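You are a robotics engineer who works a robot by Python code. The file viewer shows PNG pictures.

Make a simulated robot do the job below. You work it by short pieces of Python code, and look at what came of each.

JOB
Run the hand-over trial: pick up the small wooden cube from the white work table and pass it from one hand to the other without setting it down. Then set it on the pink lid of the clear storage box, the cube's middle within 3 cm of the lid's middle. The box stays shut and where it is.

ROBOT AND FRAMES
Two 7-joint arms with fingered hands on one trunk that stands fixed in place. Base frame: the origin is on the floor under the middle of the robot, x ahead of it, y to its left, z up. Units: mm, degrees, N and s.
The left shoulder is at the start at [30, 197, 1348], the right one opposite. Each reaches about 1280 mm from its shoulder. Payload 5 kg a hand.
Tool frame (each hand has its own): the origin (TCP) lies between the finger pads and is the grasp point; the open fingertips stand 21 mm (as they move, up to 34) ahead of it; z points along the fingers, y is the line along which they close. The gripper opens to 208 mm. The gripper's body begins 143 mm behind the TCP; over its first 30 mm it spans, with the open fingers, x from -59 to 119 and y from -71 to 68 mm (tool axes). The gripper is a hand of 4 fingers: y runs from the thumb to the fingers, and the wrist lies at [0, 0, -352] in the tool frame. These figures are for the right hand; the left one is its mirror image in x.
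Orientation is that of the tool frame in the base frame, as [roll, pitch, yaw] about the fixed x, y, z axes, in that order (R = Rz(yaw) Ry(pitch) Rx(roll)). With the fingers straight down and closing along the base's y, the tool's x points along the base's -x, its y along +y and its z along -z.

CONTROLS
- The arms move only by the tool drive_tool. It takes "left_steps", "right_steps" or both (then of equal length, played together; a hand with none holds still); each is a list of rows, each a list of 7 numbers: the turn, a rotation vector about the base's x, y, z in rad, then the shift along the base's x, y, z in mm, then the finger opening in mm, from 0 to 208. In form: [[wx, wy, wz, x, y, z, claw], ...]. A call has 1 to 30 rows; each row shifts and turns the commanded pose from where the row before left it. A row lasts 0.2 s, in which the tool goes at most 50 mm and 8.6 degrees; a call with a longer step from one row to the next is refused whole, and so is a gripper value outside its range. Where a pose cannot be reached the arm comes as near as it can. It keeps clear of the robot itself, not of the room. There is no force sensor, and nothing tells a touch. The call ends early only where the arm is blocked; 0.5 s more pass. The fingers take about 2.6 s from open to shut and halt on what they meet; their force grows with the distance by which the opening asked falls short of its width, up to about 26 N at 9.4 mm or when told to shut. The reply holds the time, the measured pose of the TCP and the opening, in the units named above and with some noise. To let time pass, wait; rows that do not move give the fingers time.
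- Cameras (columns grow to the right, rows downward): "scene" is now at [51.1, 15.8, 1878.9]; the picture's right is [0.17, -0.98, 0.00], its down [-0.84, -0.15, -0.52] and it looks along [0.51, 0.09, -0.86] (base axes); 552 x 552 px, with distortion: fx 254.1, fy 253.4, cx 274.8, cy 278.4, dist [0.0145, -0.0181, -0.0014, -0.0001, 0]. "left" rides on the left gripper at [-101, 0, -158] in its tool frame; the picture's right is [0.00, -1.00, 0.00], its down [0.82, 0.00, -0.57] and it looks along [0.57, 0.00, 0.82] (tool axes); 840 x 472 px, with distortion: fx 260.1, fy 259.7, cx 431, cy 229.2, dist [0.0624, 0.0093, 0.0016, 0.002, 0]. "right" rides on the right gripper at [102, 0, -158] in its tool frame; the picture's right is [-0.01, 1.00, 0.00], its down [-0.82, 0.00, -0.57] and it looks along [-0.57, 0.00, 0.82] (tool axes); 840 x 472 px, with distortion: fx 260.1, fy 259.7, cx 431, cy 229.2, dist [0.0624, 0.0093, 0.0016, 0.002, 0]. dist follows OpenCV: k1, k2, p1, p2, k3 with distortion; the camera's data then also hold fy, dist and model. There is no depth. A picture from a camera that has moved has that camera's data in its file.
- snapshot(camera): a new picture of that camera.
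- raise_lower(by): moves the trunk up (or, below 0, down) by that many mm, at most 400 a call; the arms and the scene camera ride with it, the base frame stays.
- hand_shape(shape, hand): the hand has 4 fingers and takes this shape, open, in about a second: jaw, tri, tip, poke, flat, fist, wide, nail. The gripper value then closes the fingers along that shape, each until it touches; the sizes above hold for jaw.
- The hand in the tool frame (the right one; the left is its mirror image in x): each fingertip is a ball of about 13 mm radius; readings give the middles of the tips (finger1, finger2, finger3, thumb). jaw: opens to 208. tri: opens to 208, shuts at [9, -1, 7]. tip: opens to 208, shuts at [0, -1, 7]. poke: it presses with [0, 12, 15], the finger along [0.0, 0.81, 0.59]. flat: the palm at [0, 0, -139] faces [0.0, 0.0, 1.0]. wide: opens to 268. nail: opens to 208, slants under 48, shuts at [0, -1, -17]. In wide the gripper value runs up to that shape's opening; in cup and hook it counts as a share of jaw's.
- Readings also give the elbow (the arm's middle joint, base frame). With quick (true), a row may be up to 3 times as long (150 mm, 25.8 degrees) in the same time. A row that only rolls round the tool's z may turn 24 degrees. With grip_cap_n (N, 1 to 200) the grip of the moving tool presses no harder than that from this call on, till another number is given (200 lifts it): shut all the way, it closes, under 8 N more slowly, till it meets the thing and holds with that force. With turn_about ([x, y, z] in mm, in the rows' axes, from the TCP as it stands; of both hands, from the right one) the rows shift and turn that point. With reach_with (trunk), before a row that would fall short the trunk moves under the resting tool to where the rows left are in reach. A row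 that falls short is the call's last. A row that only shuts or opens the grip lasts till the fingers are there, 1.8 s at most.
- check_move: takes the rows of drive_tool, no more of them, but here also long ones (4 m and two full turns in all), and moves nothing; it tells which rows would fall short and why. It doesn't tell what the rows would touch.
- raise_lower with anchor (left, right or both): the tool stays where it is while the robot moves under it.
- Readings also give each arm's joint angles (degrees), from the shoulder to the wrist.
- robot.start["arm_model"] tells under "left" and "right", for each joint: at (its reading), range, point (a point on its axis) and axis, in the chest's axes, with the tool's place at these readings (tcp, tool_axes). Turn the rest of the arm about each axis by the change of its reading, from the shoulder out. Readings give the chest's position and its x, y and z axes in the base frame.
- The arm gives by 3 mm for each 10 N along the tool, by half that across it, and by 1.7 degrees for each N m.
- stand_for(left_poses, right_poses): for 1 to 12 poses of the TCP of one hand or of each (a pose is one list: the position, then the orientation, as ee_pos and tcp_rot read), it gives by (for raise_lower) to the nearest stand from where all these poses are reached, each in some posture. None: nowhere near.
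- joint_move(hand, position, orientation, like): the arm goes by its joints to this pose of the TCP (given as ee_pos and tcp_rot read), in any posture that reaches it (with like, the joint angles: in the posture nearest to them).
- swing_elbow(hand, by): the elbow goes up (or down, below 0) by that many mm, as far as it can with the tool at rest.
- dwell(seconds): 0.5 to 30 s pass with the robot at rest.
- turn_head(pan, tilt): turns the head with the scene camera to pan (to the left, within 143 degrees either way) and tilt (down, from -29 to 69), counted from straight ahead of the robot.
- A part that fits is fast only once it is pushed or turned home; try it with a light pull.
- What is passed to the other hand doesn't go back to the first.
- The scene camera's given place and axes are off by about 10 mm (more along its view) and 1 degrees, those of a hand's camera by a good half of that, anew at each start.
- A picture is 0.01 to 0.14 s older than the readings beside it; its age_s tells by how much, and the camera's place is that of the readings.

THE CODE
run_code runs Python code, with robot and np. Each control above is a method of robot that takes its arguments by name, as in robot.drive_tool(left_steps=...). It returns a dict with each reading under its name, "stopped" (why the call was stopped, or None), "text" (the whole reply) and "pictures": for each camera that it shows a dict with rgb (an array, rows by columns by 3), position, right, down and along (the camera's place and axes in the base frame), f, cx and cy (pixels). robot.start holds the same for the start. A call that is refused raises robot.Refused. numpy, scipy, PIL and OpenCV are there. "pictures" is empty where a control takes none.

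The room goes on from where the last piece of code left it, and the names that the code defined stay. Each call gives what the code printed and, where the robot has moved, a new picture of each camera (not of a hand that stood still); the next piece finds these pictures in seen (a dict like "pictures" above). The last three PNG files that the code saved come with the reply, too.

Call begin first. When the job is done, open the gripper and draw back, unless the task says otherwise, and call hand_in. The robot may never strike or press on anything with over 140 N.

Request:
begin()

```text
The code runs in /workdir/runs/start0.
time: 0.0
left_ee_pos: [364.7, 652.4, 1002.3]
left_tcp_rot: [-179.9, 0.0, -180.0]
left_finger_gap: 207.9
left_shape: jaw
left_fingertips: [[-37.3, 116.5, 7.8], [0.3, 117.5, 8.2], [36.5, 116.8, 7.8], [-0.1, -119.9, 5.3]]
left_joint angles: [42.1, 18.3, -11.8, 116.0, -16.2, 30.9, 50.0]
left_elbow: [164.1, 473.6, 1714.1]
right_ee_pos: [684.7, -202.1, 976.4]
right_tcp_rot: [-179.9, -0.1, 179.9]
right_finger_gap: 207.8
right_shape: jaw
right_fingertips: [[37.3, 115.7, 9.2], [0.6, 116.6, 9.3], [-36.0, 115.9, 9.2], [-0.2, -119.1, 6.7]]
right_joint angles: [5.1, 43.1, 5.5, 101.3, -37.4, 41.6, -61.4]
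right_elbow: [388.5, -332.8, 1640.5]
trunk travel left (down, up): [-200.0, 290.0]
chest position: [3.9, 2.4, 1345.2]
chest axes: [[1.0, -0.0002, -0.0033], [0.0002, 1.0, -0.0014], [0.0033, 0.0014, 1.0]]
head pan, tilt: [10.0, 58.7]
at 0 s; pictures: scene, right, left
```

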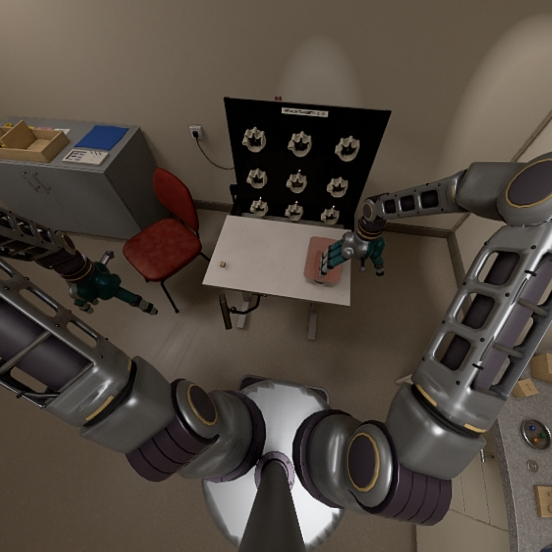

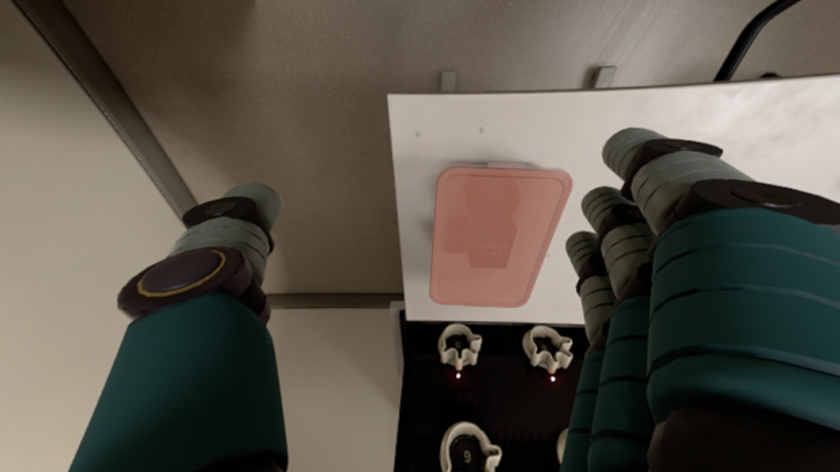

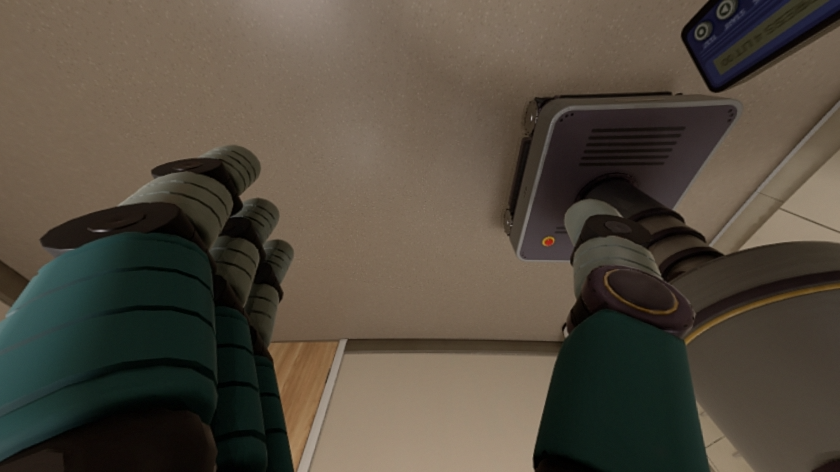

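```python
import cv2, json
from PIL import Image
s=robot.start
print(s.keys())
for k,v in s['pictures'].items():
    print(k,{a:(b if a!='rgb' else b.shape) for a,b in v.items()})
print(s['arm_model'])
im=s['pictures']['scene']['rgb']
Image.fromarray(im[170:350,170:400]).resize((1150,900),Image.LANCZOS).save('a.png')
```

```text
dict_keys(['stopped', 'text', 'time', 'left_ee_pos', 'left_tcp_rot', 'left_finger_gap', 'left_shape', 'left_fingertips', 'left_joint angles', 'left_elbow', 'right_ee_pos', 'right_tcp_rot', 'right_finger_gap', 'right_shape', 'right_fingertips', 'right_joint angles', 'right_elbow', 'trunk travel left (down, up)', 'chest position', 'chest axes', 'head pan, tilt', 'pictures', 'arm_model'])
scene {'position': array([  51.1,   15.8, 1878.9]), 'right': array([ 1.727e-01, -9.850e-01,  8.000e-04]), 'down': array([-0.8436, -0.1484, -0.516 ]), 'along': array([ 0.5084,  0.0884, -0.8566]), 'f': 254.1, 'cx': 274.8, 'cy': 278.4, 'fy': 253.4, 'dist': array([ 0.0145, -0.0181, -0.0014, -0.0001,  0.    ]), 'model': 'radial', 'age_s': 0.052, 'rgb': (552, 552, 3)}
right {'position': array([ 583. , -200.2, 1133.1]), 'right': array([ 0.0043,  1.    , -0.0017]), 'down': array([ 0.8205, -0.0025,  0.5717]), 'along': array([ 0.5717, -0.0038, -0.8205]), 'f': 260.1, 'cx': 431.0, 'cy': 229.2, 'fy': 259.7, 'dist': array([0.0624, 0.0093, 0.0016, 0.002 , 0.    ]), 'model': 'radial', 'age_s': 0.025, 'rgb': (472, 840, 3)}
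left {'position': array([ 464.3,  653.7, 1160. ]), 'right': array([ 0.0032, -1.    ,  0.002 ]), 'down': array([-0.8199, -0.0015,  0.5725]), 'along': array([-0.5725, -0.0035, -0.8199]), 'f': 260.1, 'cx': 431.0, 'cy': 229.2, 'fy': 259.7, 'dist': array([0.0624, 0.0093, 0.0016, 0.002 , 0.    ]), 'model': 'radial', 'age_s': 0.039, 'rgb': (472, 840, 3)}
{'left': {'at': [42.06, 18.29, -11.79, 115.97, -16.16, 30.88, 50.02], 'range': [[-129.0, 129.0], [-84.0, 118.0], [-147.0, 147.0], [2.0, 147.0], [-164.0, 164.0], [-115.0, 115.0], [-172.0, 172.0]], 'point': [[26.0, 134.1, -165.2], [25.5, 194.9, 2.1], [58.5, 269.8, 120.0], [159.6, 471.5, 371.3], [235.2, 550.3, 271.8], [354.8, 649.8, 14.9], [355.2, 649.9, -55.1]], 'axis': [[-0.0031, 0.3416, 0.9399], [-0.669, 0.6978, -0.2558], [-0.2303, -0.5219, -0.8213], [-0.7993, 0.5828, -0.1462], [-0.3982, -0.3314, 0.8554], [-0.6425, 0.7663, -0.0022], [-0.0056, -0.0019, 1.0]], 'slides': [False, False, False, False, False, False, False], 'tcp': [356.8, 650.4, -337.2], 'tool_axes': [[-1.0, 0.0001, -0.0056], [0.0001, 1.0, 0.0019], [0.0056, 0.0019, -1.0]]}, 'right': {'at': [5.08, 43.11, 5.53, 101.27, -37.42, 41.63, -61.42], 'range': [[-129.0, 129.0], [-84.0, 118.0], [-147.0, 147.0], [2.0, 147.0], [-164.0, 164.0], [-115.0, 115.0], [-172.0, 172.0]], 'point': [[26.0, -137.5, -165.6], [25.5, -198.8, 1.5], [122.8, -243.0, 97.2], [381.7, -334.9, 293.6], [499.6, -300.6, 211.5], [676.1, -204.8, -11.8], [676.5, -204.7, -81.8]], 'axis': [[0.0031, 0.3443, -0.9389], [0.0875, 0.9352, 0.3432], [0.6784, -0.3082, 0.6669], [0.0167, 0.914, 0.4054], [0.5877, 0.319, -0.7435], [-0.4782, 0.8782, -0.0012], [0.0057, 0.0018, -1.0]], 'slides': [False, False, False, False, False, False, False], 'tcp': [678.1, -204.2, -363.9], 'tool_axes': [[-1.0, 0.0001, -0.0057], [0.0001, 1.0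, 0.0018], [0.0057, 0.0018, -1.0]]}}
at 0 s; pictures: a.png
```

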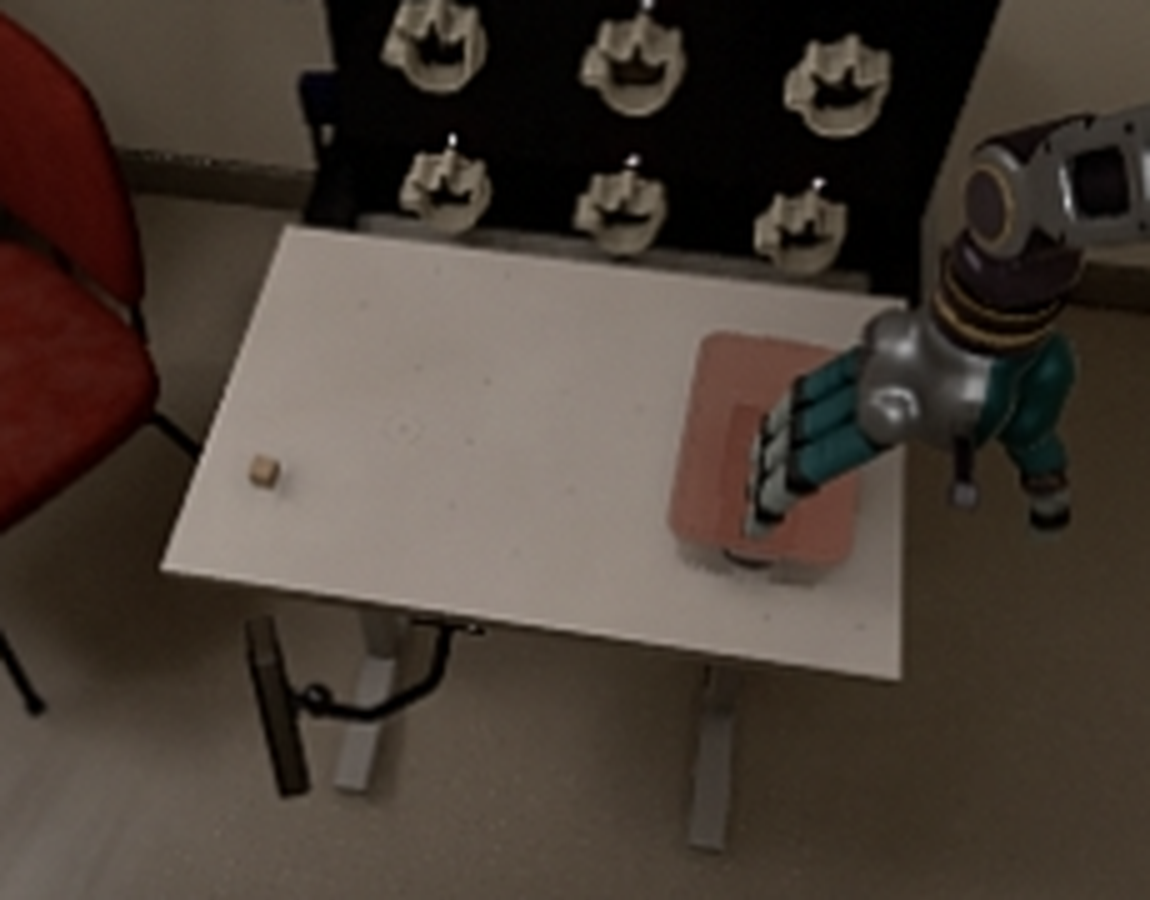

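```python
from scipy.spatial.transform import Rotation as Rot
np.set_printoptions(precision=1,suppress=True)
def K(p): return np.array([[p['f'],0,p['cx']],[0,p.get('fy',p['f']),p['cy']],[0,0,1.]])
def ray(p,u,v):
    x=cv2.undistortPointsIter(np.array([[[u,v]]],float),K(p),np.array(p['dist'],float),None,None,(3,100,1e-9))[0,0]
    d=p['right']*x[0]+p['down']*x[1]+p['along']
    return np.array(p['position'],float),d/np.linalg.norm(d)
def onz(p,u,v,z):
    o,d=ray(p,u,v); return o+d*(z-o[2])/d[2]
def tri(*obs):
    A=np.zeros((3,3));b=np.zeros(3);rs=[ray(*o) for o in obs]
    for o,d in rs:
        M=np.eye(3)-np.outer(d,d);A+=M;b+=M@o
    x=np.linalg.solve(A,b)
    return x,[round(float(np.linalg.norm((np.eye(3)-np.outer(d,d))@(x-o))),1) for o,d in rs]
def proj(p,X):
    X=np.atleast_2d(np.array(X,float))-p['position']
    c=np.stack([X@p['right'],X@p['down'],X@p['along']],1)
    return cv2.projectPoints(c,np.zeros(3),np.zeros(3),K(p),np.array(p['dist'],float))[0][:,0]
def crop(p,u0,v0,u1,v1,sc,name,gam=1.0):
    im=p['rgb'][v0:v1,u0:u1]
    im=(255*(im/255.)**gam).astype(np.uint8)
    Image.fromarray(im).resize(((u1-u0)*sc,(v1-v0)*sc),Image.BICUBIC).save(name)
P0=s['pictures']
S=P0['scene'];Rr=P0['right']
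print(tri((S,349.6,305.2),(Rr,388,94)))
print(tri((S,351,229.6),(Rr,407,320)))
for z in (700,720,750):
    print(z,onz(S,222.3,263.8,z+12),onz(S,202,283.6,z),onz(S,227,215,z),onz(S,349.6,305.2,z),onz(S,351,229.6,z))
crop(Rr,370,120,620,340,4,'a.png')
```

```text
(array([ 635.9, -256.2,  744.8]), [1.8, 1.8])
(array([1178.1, -264.5,  698.6]), [3.1, 3.1])
700 [786.5 439.4 712. ] [651.2 514.9 700. ] [1162.9  518.4  700. ] [ 659.3 -265.   700. ] [1175.2 -261.2  700. ]
720 [773.9 432.2 732. ] [641.  506.4 720. ] [1144.   509.9  720. ] [ 648.9 -260.3  720. ] [1156.1 -256.5  720. ]
750 [755.  421.3 762. ] [625.8 493.7 750. ] [1115.7  497.1  750. ] [ 633.5 -253.1  750. ] [1127.5 -249.4  750. ]
at 0 s; pictures: a.png
```

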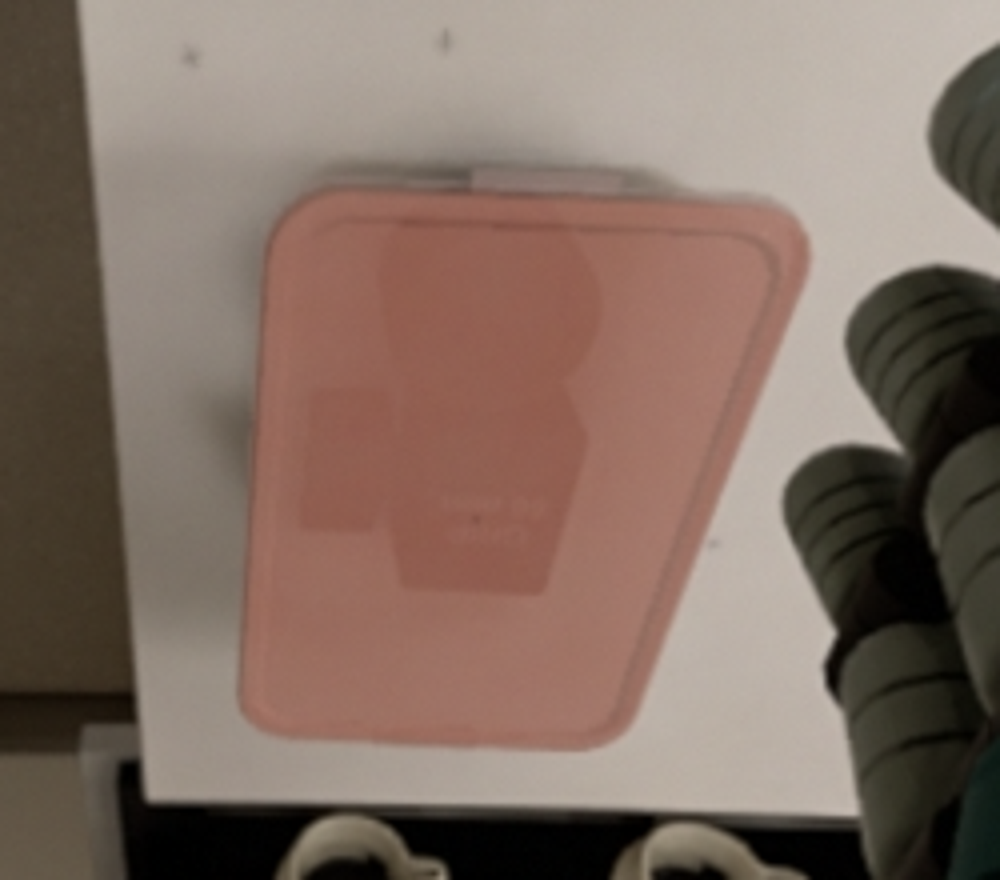

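```python
L=P0['left']
crop(S,205,280,275,345,12,'a.png',0.6)
crop(L,640,0,840,130,5,'b.png',0.7)
for uv in [(683,33),(715,91)]:
    for z in (700,800,900,1000):
        X=onz(L,*uv,z); print(uv,X,proj(S,X))
```

```text
(683, 33) [463.4 318.3 700. ] [[228.3 322.2]]
(683, 33) [463.6 391.2 800. ] [[209.6 311.6]]
(683, 33) [463.8 464.1 900. ] [[188.  299.4]]
(683, 33) [ 464.   537.1 1000. ] [[163.  285.3]]
(715, 91) [393.6 234.9 700. ] [[241.5 338.8]]
(715, 91) [408.9 326.  800. ] [[219.9 325.1]]
(715, 91) [424.3 417.  900. ] [[195.5 309.5]]
(715, 91) [ 439.7  508.  1000. ] [[167.6 291.8]]
at 0 s; pictures: a.png, b.png
```

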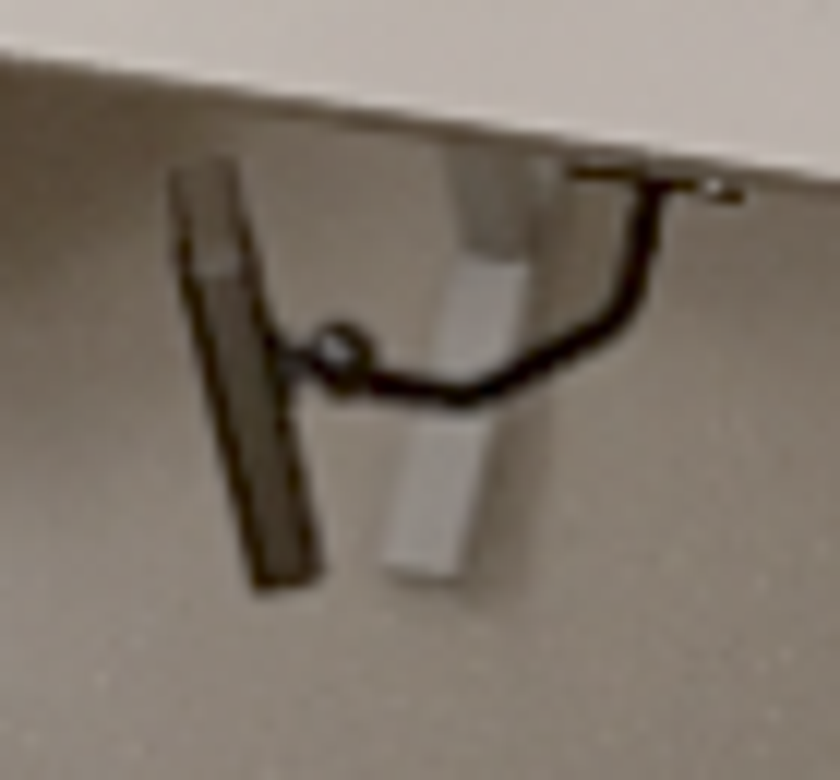

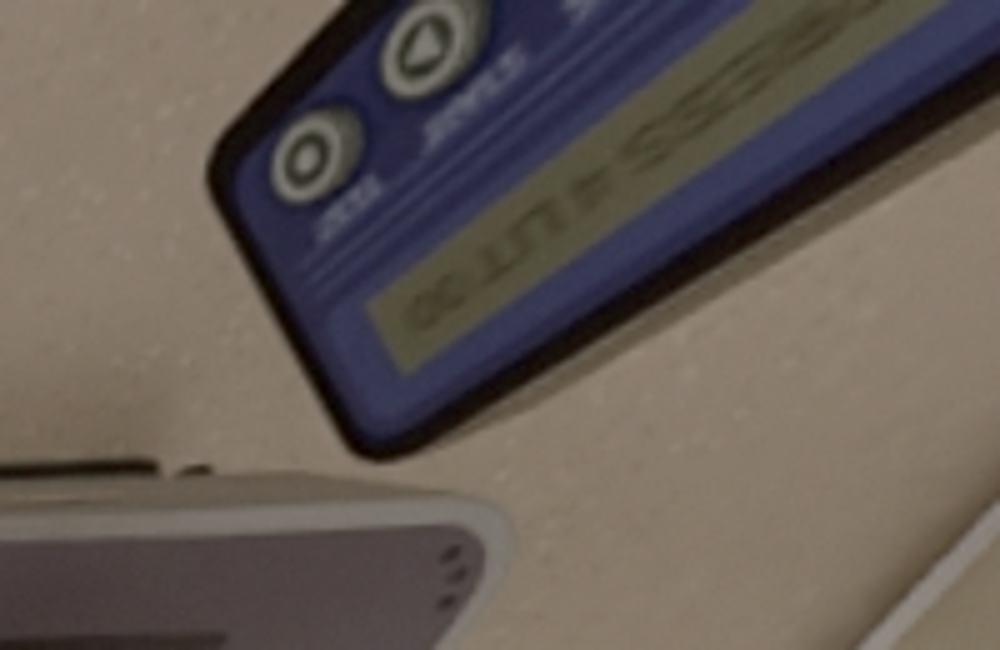

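```python
st=dict(s)
def upd(r):
    global st
    for k,v in r.items():
        if k not in('pictures','text'): st[k]=v
    return r
def Rm(rpy): return Rot.from_euler('xyz',rpy,degrees=True)
cmd={h:[np.array(s[h+'_ee_pos'],float),Rm(s[h+'_tcp_rot']),208.] for h in('left','right')}
def resync(h):
    cmd[h][0]=np.array(st[h+'_ee_pos'],float);cmd[h][1]=Rm(st[h+'_tcp_rot'])
def rows(h,pos=None,R=None,g=None,step=35,ang=6,n=None):
    p0=np.array(st[h+'_ee_pos'],float);R0=Rm(st[h+'_tcp_rot'])
    dp=np.zeros(3) if pos is None else np.array(pos,float)-p0
    w=np.zeros(3) if R is None else (R*R0.inv()).as_rotvec()
    if g is None: g=cmd[h][2]
    if n is None: n=max(1,int(np.ceil(max(np.linalg.norm(dp)/step,np.degrees(np.linalg.norm(w))/ang))))
    return [[*map(float,w/n),*map(float,dp/n),float(g)] for _ in range(n)]
def show(h):
    print(h,'t',st['time'],np.array(st[h+'_ee_pos']),np.array(st[h+'_tcp_rot']),'gap',st[h+'_finger_gap'],'q',st[h+'_joint angles'],'elb',st[h+'_elbow'],'stop',st['stopped'])
def go(h,pos=None,R=None,g=None,step=35,ang=6,n=None,**kw):
    rs=rows(h,pos,R,g,step,ang,n)
    if g is not None: cmd[h][2]=g
    for i in range(0,len(rs),30):
        r=upd(robot.drive_tool(**{h+'_steps':rs[i:i+30]},**kw))
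        if r['stopped']: print(r['text']);break
    show(h);return r
print(robot.check_move(left_steps=rows('left',[800,440,1000]))['text'])
r=go('left',[800,440,1000],Rm([180,0,180]))
print(r['text'])
```

```text
every row is in reach
left fingertips at the last pose, as now bent (base frame): [[835.0, 556.0, 994.0], [798.0, 556.0, 994.0], [761.0, 556.0, 994.0], [798.0, 319.0, 996.0]]
left t 4.0 [ 797.3  438.9 1000.4] [-179.9    0.  -180. ] gap 207.9 q [11.2, 49.8, -9.2, 70.8, -14.8, 54.6, 81.2] elb [415.6, 368.7, 1578.9] stop None
time: 4.0
left_ee_pos: [797.3, 438.9, 1000.4]
left_tcp_rot: [-179.9, 0.0, -180.0]
left_finger_gap: 207.9
left_shape: jaw
left_fingertips: [[-37.3, 116.5, 7.8], [0.3, 117.5, 8.2], [36.5, 116.8, 7.8], [-0.1, -119.9, 5.3]]
left_joint angles: [11.2, 49.8, -9.2, 70.8, -14.8, 54.6, 81.2]
left_elbow: [415.6, 368.7, 1578.9]
right_ee_pos: [684.7, -201.9, 976.4]
right_tcp_rot: [-179.9, -0.1, 179.9]
right_finger_gap: 207.8
right_shape: jaw
right_fingertips: [[37.3, 115.7, 9.2], [0.6, 116.6, 9.3], [-36.0, 115.9, 9.2], [-0.2, -119.1, 6.7]]
right_joint angles: [4.9, 43.0, 5.4, 101.5, -37.5, 41.6, -61.2]
right_elbow: [384.8, -330.9, 1643.2]
left joints allow a turn about the tool's z of: [280.0, -130.0]
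trunk travel left (down, up): [-200.0, 290.0]
chest position: [5.0, 0.2, 1347.4]
chest axes: [[1.0, -0.0001, -0.0046], [0.0001, 1.0, -0.0006], [0.0046, 0.0006, 1.0]]
head pan, tilt: [10.0, 58.7]
at 4 s; pictures: scene, left
```

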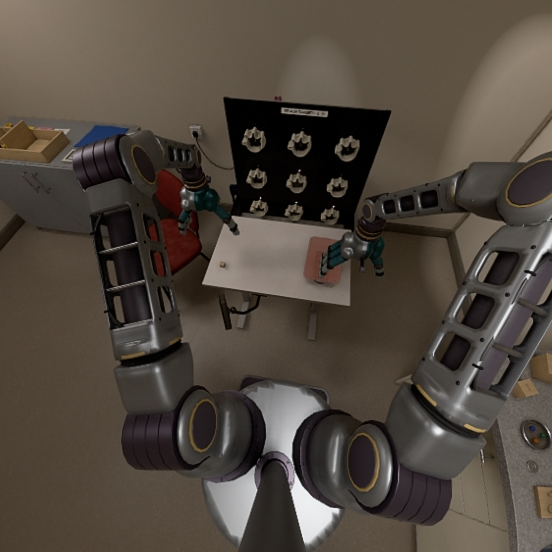

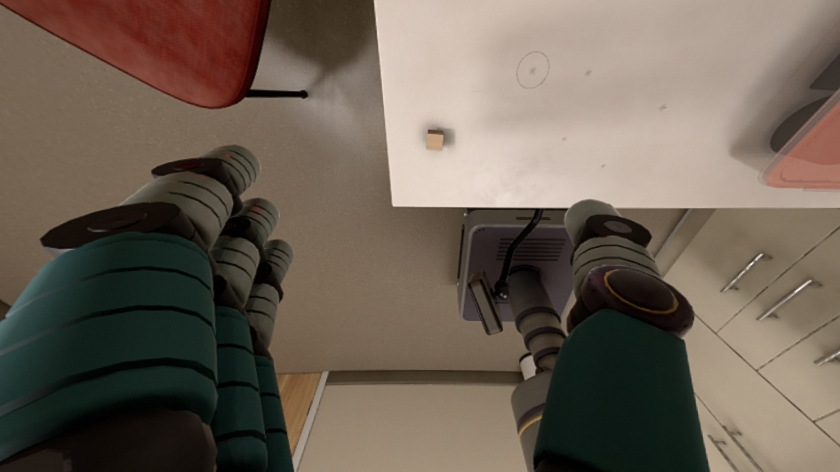

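```python
V=[seen['left']]
r=upd(robot.hand_shape(shape='tip',hand='left'));print(r['text'])
r=go('left',[680,440,950],Rm([180,0,180]))
V.append(robot.snapshot(camera='left')['pictures']['left'])
r=go('left',[770,435,860],Rm([180,0,180]),g=100)
V.append(robot.snapshot(camera='left')['pictures']['left'])
print(st['left_fingertips'])
ims=[]
for p in V:
    u,v=proj(p,[775,432,735])[0];u=int(u);v=int(v);print(u-40,v-40)
    ims.append(np.array(Image.fromarray(p['rgb']).crop((u-40,v-40,u+40,v+40)).resize((480,480),Image.BICUBIC)))
Image.fromarray(np.hstack(ims)).save('a.png')
Image.fromarray(V[1]['rgb']).save('b.png')
```

```text
time: 5.0
left_ee_pos: [797.3, 439.0, 1000.0]
left_tcp_rot: [180.0, 0.0, -180.0]
left_finger_gap: 208.0
left_shape: tip
left_fingertips: [[-36.8, 161.2, -17.8], [0.3, 117.5, 8.2], [37.2, 161.7, -18.3], [-0.1, -119.9, 5.3]]
left_joint angles: [11.2, 49.8, -9.3, 70.8, -14.8, 54.6, 81.2]
left_elbow: [414.5, 370.0, 1579.9]
right_ee_pos: [684.9, -201.8, 976.2]
right_tcp_rot: [-179.9, -0.1, 179.9]
right_finger_gap: 207.8
right_shape: jaw
right_fingertips: [[37.3, 115.7, 9.2], [0.6, 116.6, 9.3], [-36.0, 115.9, 9.2], [-0.2, -119.1, 6.7]]
right_joint angles: [4.9, 43.0, 5.4, 101.5, -37.5, 41.5, -61.2]
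right_elbow: [384.8, -330.9, 1643.2]
trunk travel left (down, up): [-200.0, 290.0]
chest position: [5.2, 0.3, 1347.4]
chest axes: [[1.0, 0.0, -0.0047], [0.0, 1.0, -0.0007], [0.0047, 0.0007, 1.0]]
head pan, tilt: [10.0, 58.7]
left t 6.8 [682.6 440.4 950.2] [-179.9    0.  -180. ] gap 207.9 q [12.5, 42.1, -11.4, 93.9, -17.8, 38.7, 82.8] elb [372.0, 390.7, 1626.3] stop None
left t 8.8 [768.1 434.1 859.9] [ 179.8   -0.2 -180. ] gap 107.4 q [14.1, 57.5, -9.9, 75.2, -16.3, 42.0, 82.7] elb [441.8, 377.2, 1517.5] stop None
[[-37.1, 163.3, -20.2], [-0.2, 64.2, 8.5], [36.9, 163.7, -19.7], [0.5, -70.8, 6.0]]
395 101
397 10
393 113
at 9 s; pictures: scene, left, a.png, b.png
```

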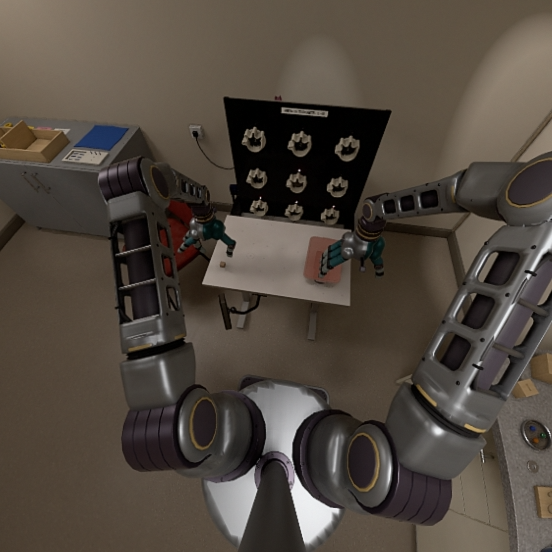

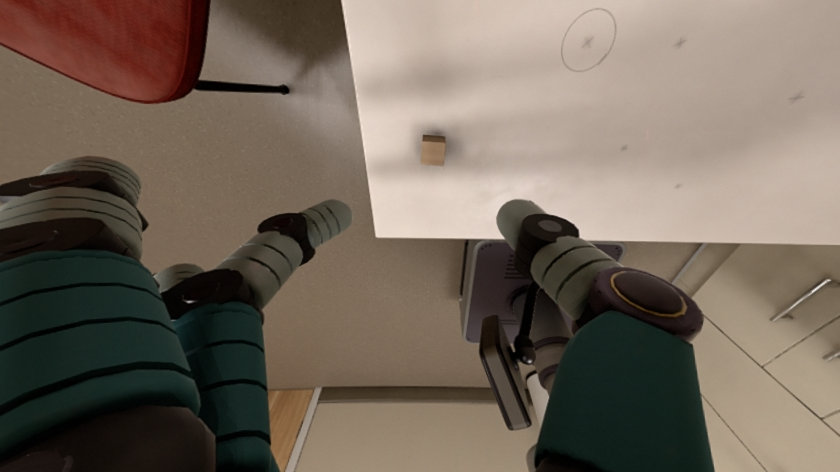

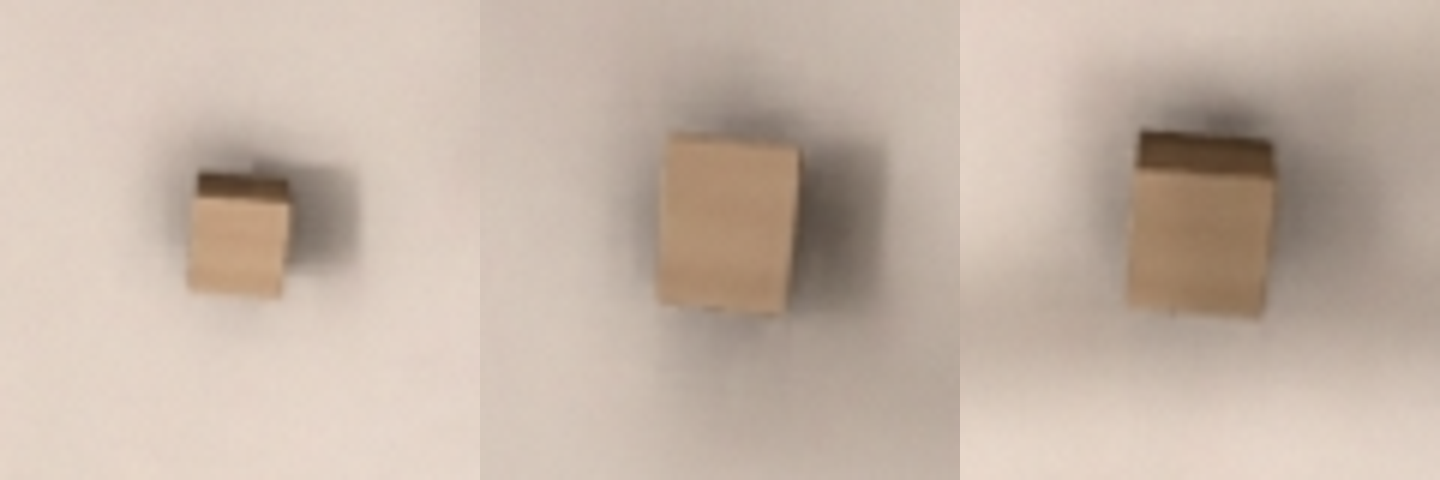

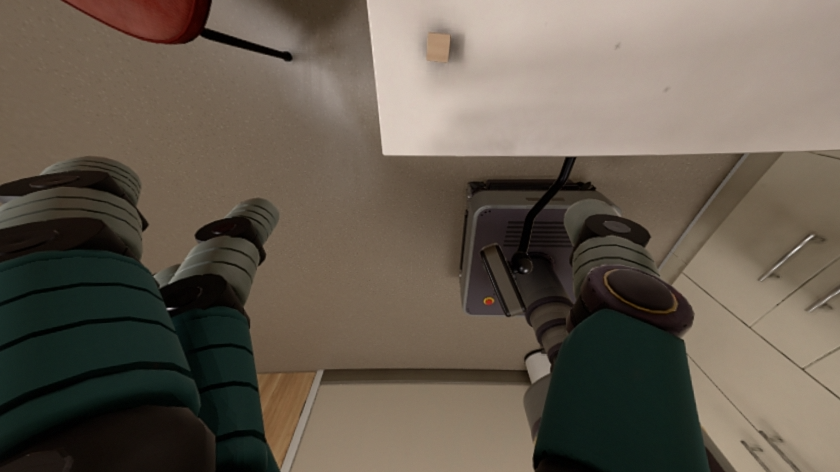

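```python
off=[(395,101),(397,10),(393,113)]
c=[[(195,197),(291,201),(282,298),(188,293)],[(668,136),(800,148),(786,315),(657,304)],[(1135,168),(1275,178),(1263,318),(1127,307)]]
def px(i,q): return (off[i][0]+(q[0]-480*i)/6-0.5,off[i][1]+q[1]/6-0.5)
T=[]
for j in range(4):
    x,e=tri(*[(V[i],*px(i,c[i][j])) for i in range(3)]);T.append(x);print(x,e)
T=np.array(T);print(T.mean(0),[np.linalg.norm(T[j]-T[j-1]) for j in range(4)])
print('table corner',tri((V[0],392.5,206),(V[1],383,154.5),(V[2],375,237)))
print('mark',tri((V[0],564.5,139),(V[1],618,45.5),(V[2],624,147.5)))
print('mark',tri((V[0],603.5,166),(V[1],667,89.5),(V[2],678,186)))
def tw(h,X): return np.array(st[h+'_ee_pos'])+Rm(st[h+'_tcp_rot']).apply(X)
p=robot.snapshot(camera='left');upd(p);p=p['pictures']['left']
print(st['left_fingertips'])
im=p['rgb'].copy()
sc=4
im=cv2.resize(im[120:300,280:600],None,fx=sc,fy=sc,interpolation=cv2.INTER_CUBIC)
def ball(im,p,X,r,o,sc,col=(255,0,0)):
    d=X-p['position'];D=np.linalg.norm(d);d/=D
    a=np.cross(d,[0.3,0.5,0.1]);a/=np.linalg.norm(a);b=np.cross(d,a)
    t=np.linspace(0,6.283,50)
    uv=proj(p,X+r*(np.outer(np.cos(t),a)+np.outer(np.sin(t),b)))
    cv2.polylines(im,[((uv-o+0.5)*sc).astype(np.int32)],True,col,1)
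for f in st['left_fingertips']: ball(im,p,tw('left',f),13,np.array([280,120]),sc)
Image.fromarray(im).save('a.png')
```

```text
[790.4 444.4 743. ] [1.5, 1.0, 1.0]
[788.8 420.  741.9] [1.0, 0.8, 0.7]
[764.1 421.5 742.8] [1.1, 0.9, 0.6]
[765.7 446.4 742.7] [1.4, 0.8, 0.9]
[777.2 433.1 742.6] [np.float64(24.785603207516296), np.float64(24.477670721169236), np.float64(24.762880469796453), np.float64(25.01666314060835)]
table corner (array([646.8, 513.2, 717.8]), [1.0, 1.2, 1.3])
mark (array([773.9, 222. , 719.5]), [1.4, 0.6, 1.2])
mark (array([726.7, 142.4, 718.7]), [1.1, 0.6, 1.0])
[[-37.1, 163.3, -20.2], [-0.2, 64.2, 8.5], [36.9, 163.7, -19.7], [0.5, -70.8, 6.0]]
at 9 s; pictures: a.png
```

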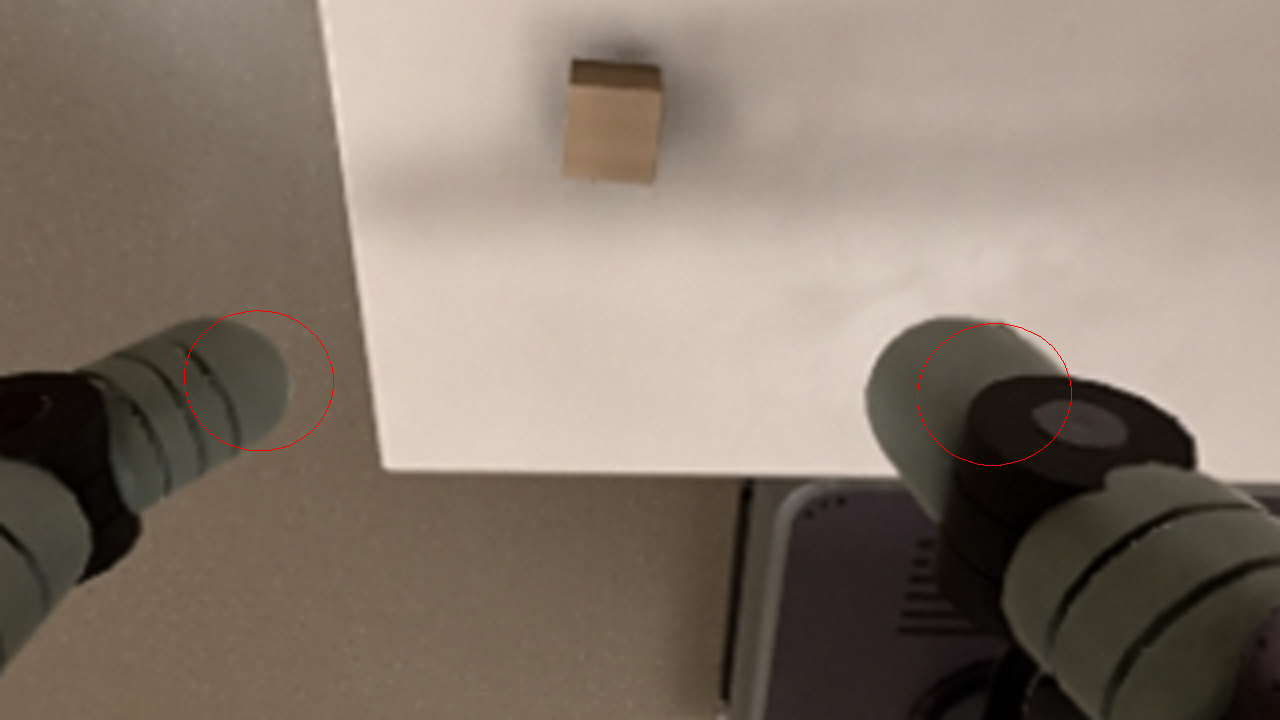

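```python
def snap(cam):
    r=upd(robot.snapshot(camera=cam));p=r['pictures'][cam]
    if cam in('left','right'):
        p['tp']=np.array(st[cam+'_ee_pos'],float);p['tR']=Rm(st[cam+'_tcp_rot']);p['tips']=np.array(st[cam+'_fingertips'])
    return p
W=[snap('left')]
for pos,yaw in [([780,400,900],135),([780,400,880],90),([800,420,900],30)]:
    go('left',pos,Rm([180,0,yaw]),ang=8);robot.dwell(seconds=0.5);W.append(snap('left'))
for i,p in enumerate(W):
    Rc=np.stack([p['right'],p['down'],p['along']],1)
    print(p['tR'].inv().apply(p['position']-p['tp']),np.round(p['tR'].inv().as_matrix()@Rc,3).tolist())
Image.fromarray(W[1]['rgb']).save('a.png');Image.fromarray(W[2]['rgb']).save('b.png')
```

```text
left t 11.4 [778.4 400.1 901.7] [179.8   0.2 135. ] gap 100.4 q [17.0, 54.3, 0.6, 76.8, -27.7, 46.0, 47.3] elb [425.7, 392.3, 1538.3] stop None
left t 13.6 [781.6 400.8 878.1] [-180.     0.2   90. ] gap 100.4 q [22.9, 57.0, 9.9, 75.1, -37.7, 48.3, 7.7] elb [422.6, 423.7, 1505.5] stop None
left t 16.1 [800.  421.6 902.5] [-180.     0.2   29.9] gap 100.4 q [29.2, 58.6, 21.8, 70.4, -47.1, 56.1, -50.2] elb [410.1, 457.2, 1482.1] stop None
[-102.6    0.5 -157.2] [[-0.005, 0.821, 0.571], [-1.0, -0.005, -0.003], [0.0, -0.571, 0.821]]
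[-100.3    2.2 -158. ] [[-0.005, 0.819, 0.574], [-1.0, -0.002, -0.005], [-0.003, -0.574, 0.819]]
[-101.3    0.1 -158.4] [[-0.006, 0.821, 0.571], [-1.0, -0.003, -0.006], [-0.004, -0.571, 0.821]]
[-102.9    0.9 -156.8] [[-0.01, 0.818, 0.574], [-1.0, -0.007, -0.007], [-0.002, -0.575, 0.818]]
at 17 s; pictures: scene, left, a.png, b.png
```

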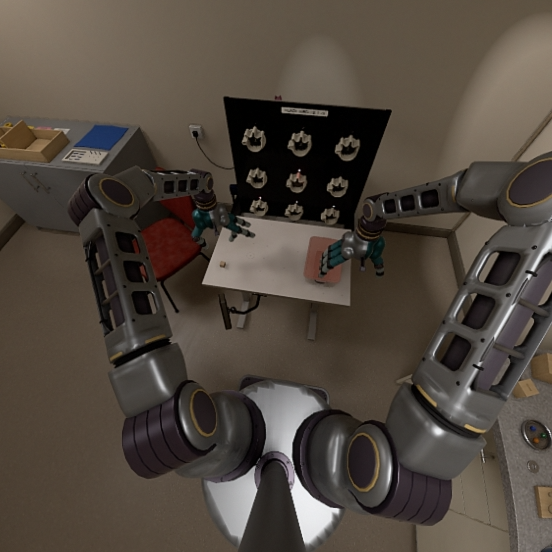

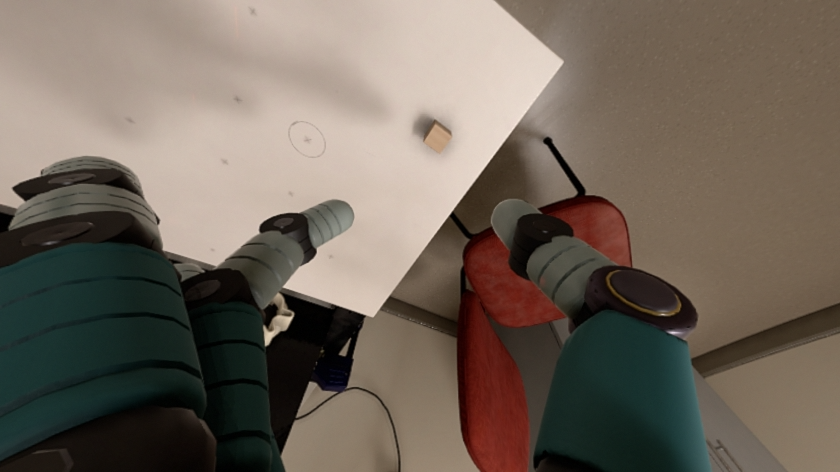

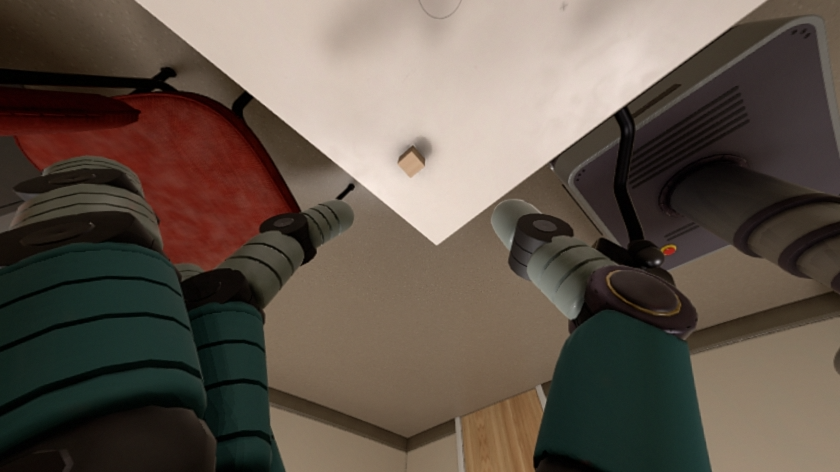

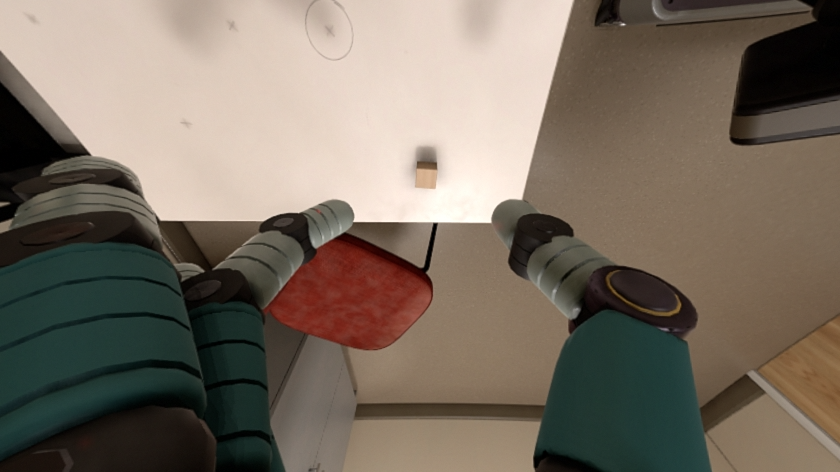

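```python
offW=[(372,120),(386,133),(398,96)]
ims=[np.array(Image.fromarray(p['rgb']).crop((o[0],o[1],o[0]+80,o[1]+80)).resize((480,480),Image.BICUBIC)) for p,o in zip(W[1:],offW)]
Image.fromarray(np.hstack(ims)).save('a.png')
for p,o in zip(W[1:],offW): print((proj(p,T)-o+0.5)*6)
```

```text
[[173.8 277.6]
 [258.8 200.3]
 [339.  288.8]
 [253.1 360.7]]
[[221.5 348.4]
 [228.  234.3]
 [352.3 243.2]
 [340.2 356.6]]
[[318.4 340.9]
 [219.8 270.6]
 [292.8 161.1]
 [395.7 236.8]]
at 17 s; pictures: a.png
```

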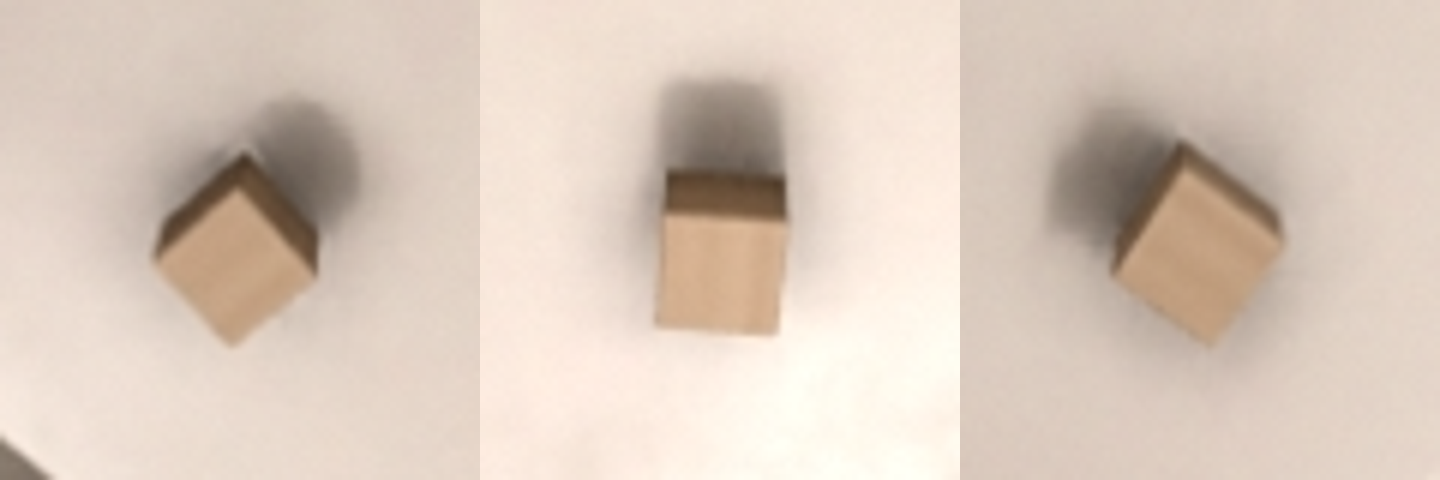

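```python
from scipy.optimize import least_squares
cW=[[(152,261),(238,186),(319,274),(232,349)],[(655,326),(663,211),(788,219),(777,336)],[(1210,348),(1111,273),(1187,164),(1286,241)]]
views=V+W[1:]
obs=[]
for i in range(3):
    for j in range(4):
        obs.append((i,j,px(i,c[i][j])))
        q=cW[i][j];obs.append((3+i,j,(offW[i][0]+(q[0]-480*i)/6-0.5,offW[i][1]+q[1]/6-0.5)))
# 4 table corner,5 mark,6 circle mark,7 mark
obs+=[(0,4,(392.5,206)),(1,4,(383,154.5)),(2,4,(375,237)),(3,4,(436.5,245)),(5,4,(563,62)),
(0,5,(564.5,139)),(1,5,(618,45.5)),(2,5,(624,147.5)),(3,5,(564,6.5)),(5,5,(252,11)),
(0,6,(532.5,70.5)),(2,6,(588,42)),(4,6,(329,30)),(5,6,(307,139.5)),
(0,7,(588,73)),(2,7,(680.5,42)),(4,7,(232,25.5)),(5,7,(238,99))]
def corr(p,d):
    Rc=np.stack([p['right'],p['down'],p['along']],1)
    q=dict(p);q['position']=p['position']+Rc@d[:3]
    R2=Rc@Rot.from_rotvec(np.radians(d[3:6])).as_matrix()
    q['right'],q['down'],q['along']=R2.T;return q
X0=np.array([tri(*[(views[i],*uv) for i,j,uv in obs if j==k])[0] for k in range(8)])
def res(x):
    d=x[:6];X=x[6:30].reshape(8,3);e=x[30:].reshape(-1,6);out=[]
    cs=[corr(corr(v,d),e[i]) for i,v in enumerate(views)]
    for i,j,uv in obs: out+=list((proj(cs[i],X[j])[0]-uv)/0.5)
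    out+=list(d[:3]/5)+list(d[3:]/0.6)+list((e[:,:3]/0.6).ravel())+list((e[:,3:]/0.1).ravel())
    out+=list((X[:4,2]-X[:4,2].mean())/0.3)+list((X[4:,2]-X[4:,2].mean())/0.3)
    return np.array(out)
sol=least_squares(res,np.r_[np.zeros(6),X0.ravel(),np.zeros(36)])
dL=sol.x[:6];X=sol.x[6:30].reshape(8,3);print(np.round(dL,2).tolist(),X,sol.cost,np.sqrt(np.diag(np.linalg.inv(sol.jac.T@sol.jac)))[:12].round(2).tolist())
print(X[:4].mean(0))
def tipsimg(p,d,name,box=(280,120,600,300),sc=4,extra=None):
    q=corr(p,d);im=cv2.resize(p['rgb'][box[1]:box[3],box[0]:box[2]],None,fx=sc,fy=sc,interpolation=cv2.INTER_CUBIC)
    for f in p['tips']: ball(im,q,p['tp']+p['tR'].apply(f),13,np.array(box[:2]),sc)
    if extra is not None: extra(im,q,np.array(box[:2]),sc)
    Image.fromarray(im).save(name)
tipsimg(W[2],dL,'a.png')
```

```text
[14.14, -34.08, -20.71, -8.92, 0.38, -3.41] [[788.2 435.2 785.1]
 [787.8 412.5 784.5]
 [764.5 412.7 785. ]
 [764.7 435.9 785.4]
 [660.2 482.7 790.2]
 [790.7 248.3 787.8]
 [862.7 305.9 781.5]
 [876.8 271.9 800.6]] 12459.55161700975 [1.27, 3.04, 4.16, 0.18, 0.27, 0.31, 0.52, 0.53, 5.32, 0.49, 0.5, 5.32]
[776.3 424.1 785. ]
at 17 s; pictures: a.png
```

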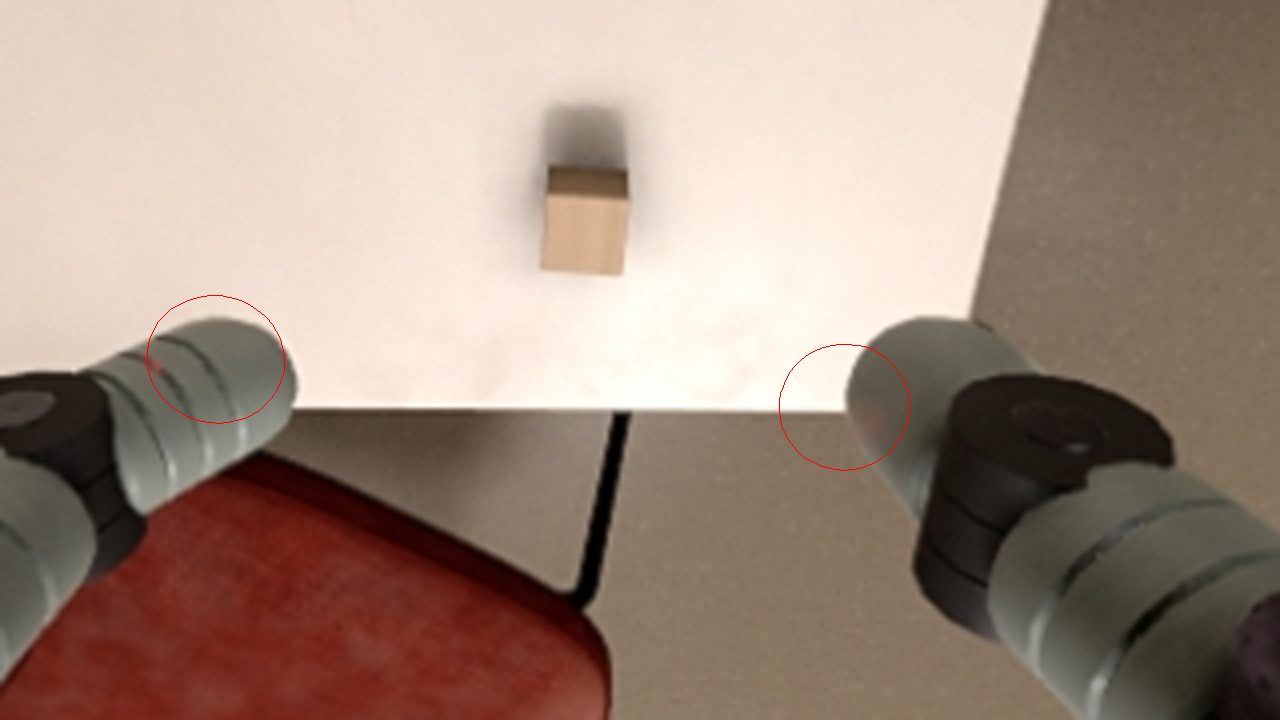

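```python
for i,j,uv in sorted(obs,key=lambda o:o[1]):
    if j>=4: print(i,j,onz(views[i],*uv,719))
```

```text
0 4 [646.4 513.2 719. ]
1 4 [647.4 511.8 719. ]
2 4 [648.6 514.  719. ]
3 4 [652.5 513.7 719. ]
5 4 [655.9 501.3 719. ]
0 5 [772.4 221.8 719. ]
1 5 [774.1 221.  719. ]
2 5 [775.  222.2 719. ]
3 5 [778.1 222.6 719. ]
5 5 [781.9 211.2 719. ]
0 6 [866.9 296.3 719. ]
2 6 [868.7 295.4 719. ]
4 6 [877.  290.9 719. ]
5 6 [875.9 284.6 719. ]
0 7 [861.8 218.9 719. ]
2 7 [864.8 218.  719. ]
4 7 [963.8 291.9 719. ]
5 7 [870.9 207.9 719. ]
at 17 s; pictures: none, as the robot has not moved
```

```python
obs=[o for o in obs if not(o[0]==4 and o[1]==7)]
X0=np.array([tri(*[(views[i],*uv) for i,j,uv in obs if j==k])[0] for k in range(8)])
sol=least_squares(res,np.r_[np.zeros(6),X0.ravel(),np.zeros(36)])
dL=sol.x[:6];X=sol.x[6:30].reshape(8,3);print(np.round(dL,2).tolist(),X,sol.cost,np.sqrt(np.diag(np.linalg.inv(sol.jac.T@sol.jac)))[:12].round(2).tolist())
print(X[:4].mean(0))
tipsimg(W[2],dL,'a.png')
```

```text
[6.48, -0.64, -0.44, 0.19, 0.15, -0.34] [[792.7 438.  743.4]
 [791.  413.6 743.3]
 [766.3 415.  743.3]
 [767.9 439.9 743.4]
 [650.4 505.1 720.6]
 [777.5 216.6 720.6]
 [870.6 290.3 720.6]
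 [866.9 213.5 720.6]] 12.325240729913276 [1.05, 3.09, 4.19, 0.21, 0.25, 0.33, 0.56, 0.57, 5.45, 0.52, 0.53, 5.45]
[779.5 426.6 743.3]
at 17 s; pictures: a.png
```

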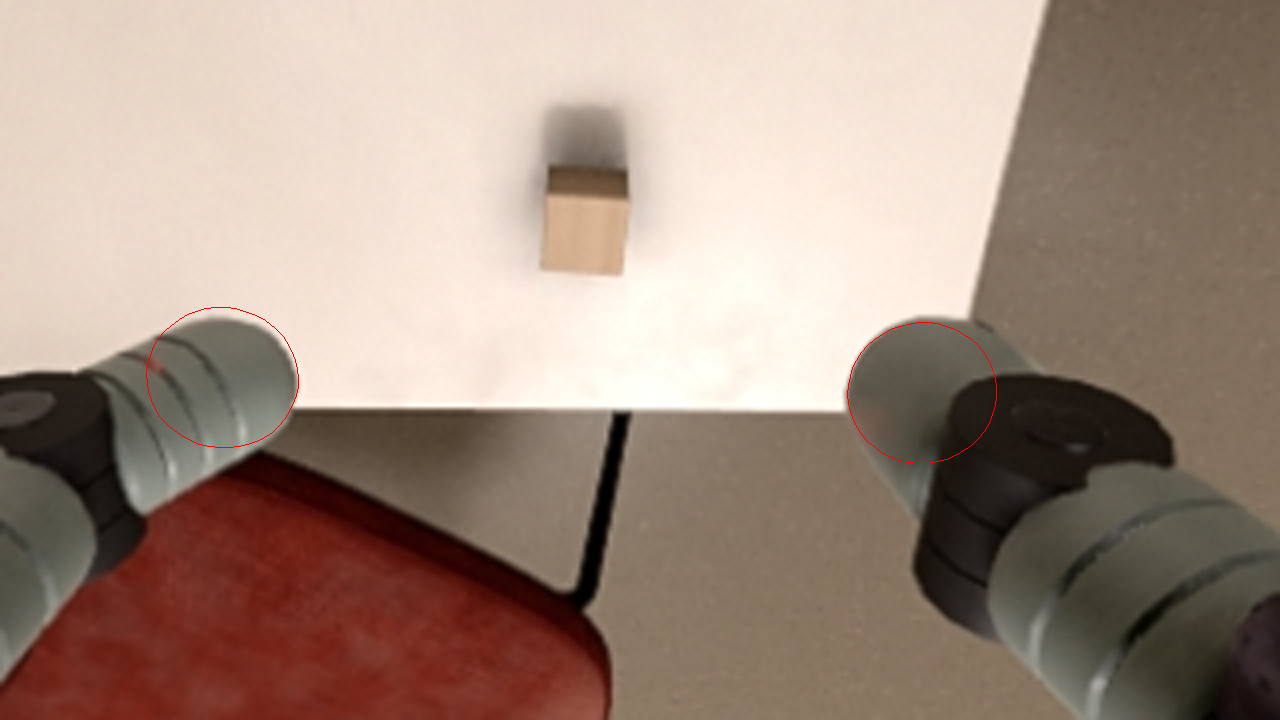

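```python
Rg=Rm([180,0,176.2])
go('left',[779.5,426.6,880],Rm([180,0,100]),ang=8)
go('left',[779.5,427.6,810],Rg,g=60,ang=8)
robot.dwell(seconds=0.7);p=snap('left');show('left');print(st['left_fingertips'])
def mk(z,y):
    z=np.array(z,float);z/=np.linalg.norm(z);y=np.array(y,float);y-=z*(y@z);y/=np.linalg.norm(y)
    return Rot.from_matrix(np.stack([np.cross(y,z),y,z],1))
H=np.array([760,110,1040.])
for nm,h,R in [('L thumb up','left',mk([0,-1,0],[0,0,-1])),('L cam up','left',mk([0,-1,0],[1,0,0])),('R cam up','right',mk([0,1,0],[1,0,0])),('R thumb down','right',mk([0,1,0],[0,0,1]))]:
    print(nm,robot.check_move(**{h+'_steps':rows(h,H+([0,0,0] if h=='left' else [0,-200,0]),R,n=25)})['text'])
def cubedraw(im,q,o,sc):
    uv=proj(q,X[:4]);cv2.polylines(im,[((uv-o+0.5)*sc).astype(np.int32)],True,(0,255,0),1)
tipsimg(p,dL,'a.png',extra=cubedraw)
```

```text
left t 18.9 [779.  426.5 880.2] [-179.9   -0.3  100.4] gap 100.4 q [22.9, 56.5, 7.5, 74.3, -35.4, 48.0, 15.0] elb [419.9, 424.0, 1506.2] stop None
left t 21.4 [779.3 425.4 809.1] [-179.8   -0.4  176. ] gap 59.9 q [16.0, 62.8, -7.8, 70.6, -17.9, 41.6, 79.8] elb [456.2, 380.0, 1471.6] stop None
left t 21.4 [779.3 425.4 809.1] [-179.8   -0.4  176. ] gap 59.9 q [16.0, 62.8, -7.8, 70.6, -17.9, 41.6, 79.8] elb [456.2, 380.0, 1471.6] stop None
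[[-37.2, 164.8, -20.0], [0.5, 42.9, 7.7], [36.8, 164.1, -19.8], [-0.1, -45.8, 6.2]]
L thumb up every row is in reach
left fingertips at the last pose, as now bent (base frame): [[798.0, 132.0, 875.0], [761.0, 104.0, 996.0], [724.0, 132.0, 875.0], [760.0, 105.0, 1085.0]]
L cam up every row is in reach
left fingertips at the last pose, as now bent (base frame): [[924.0, 132.0, 1077.0], [803.0, 104.0, 1039.0], [924.0, 132.0, 1003.0], [714.0, 105.0, 1039.0]]
R cam up every row is in reach
right fingertips at the last pose, as now bent (base frame): [[875.0, -81.0, 1080.0], [875.0, -81.0, 1043.0], [875.0, -81.0, 1006.0], [640.0, -84.0, 1042.0]]
R thumb down every row is in reach
right fingertips at the last pose, as now bent (base frame): [[721.0, -81.0, 1159.0], [758.0, -81.0, 1159.0], [795.0, -81.0, 1159.0], [759.0, -84.0, 924.0]]
at 22 s; pictures: scene, left, a.png
```

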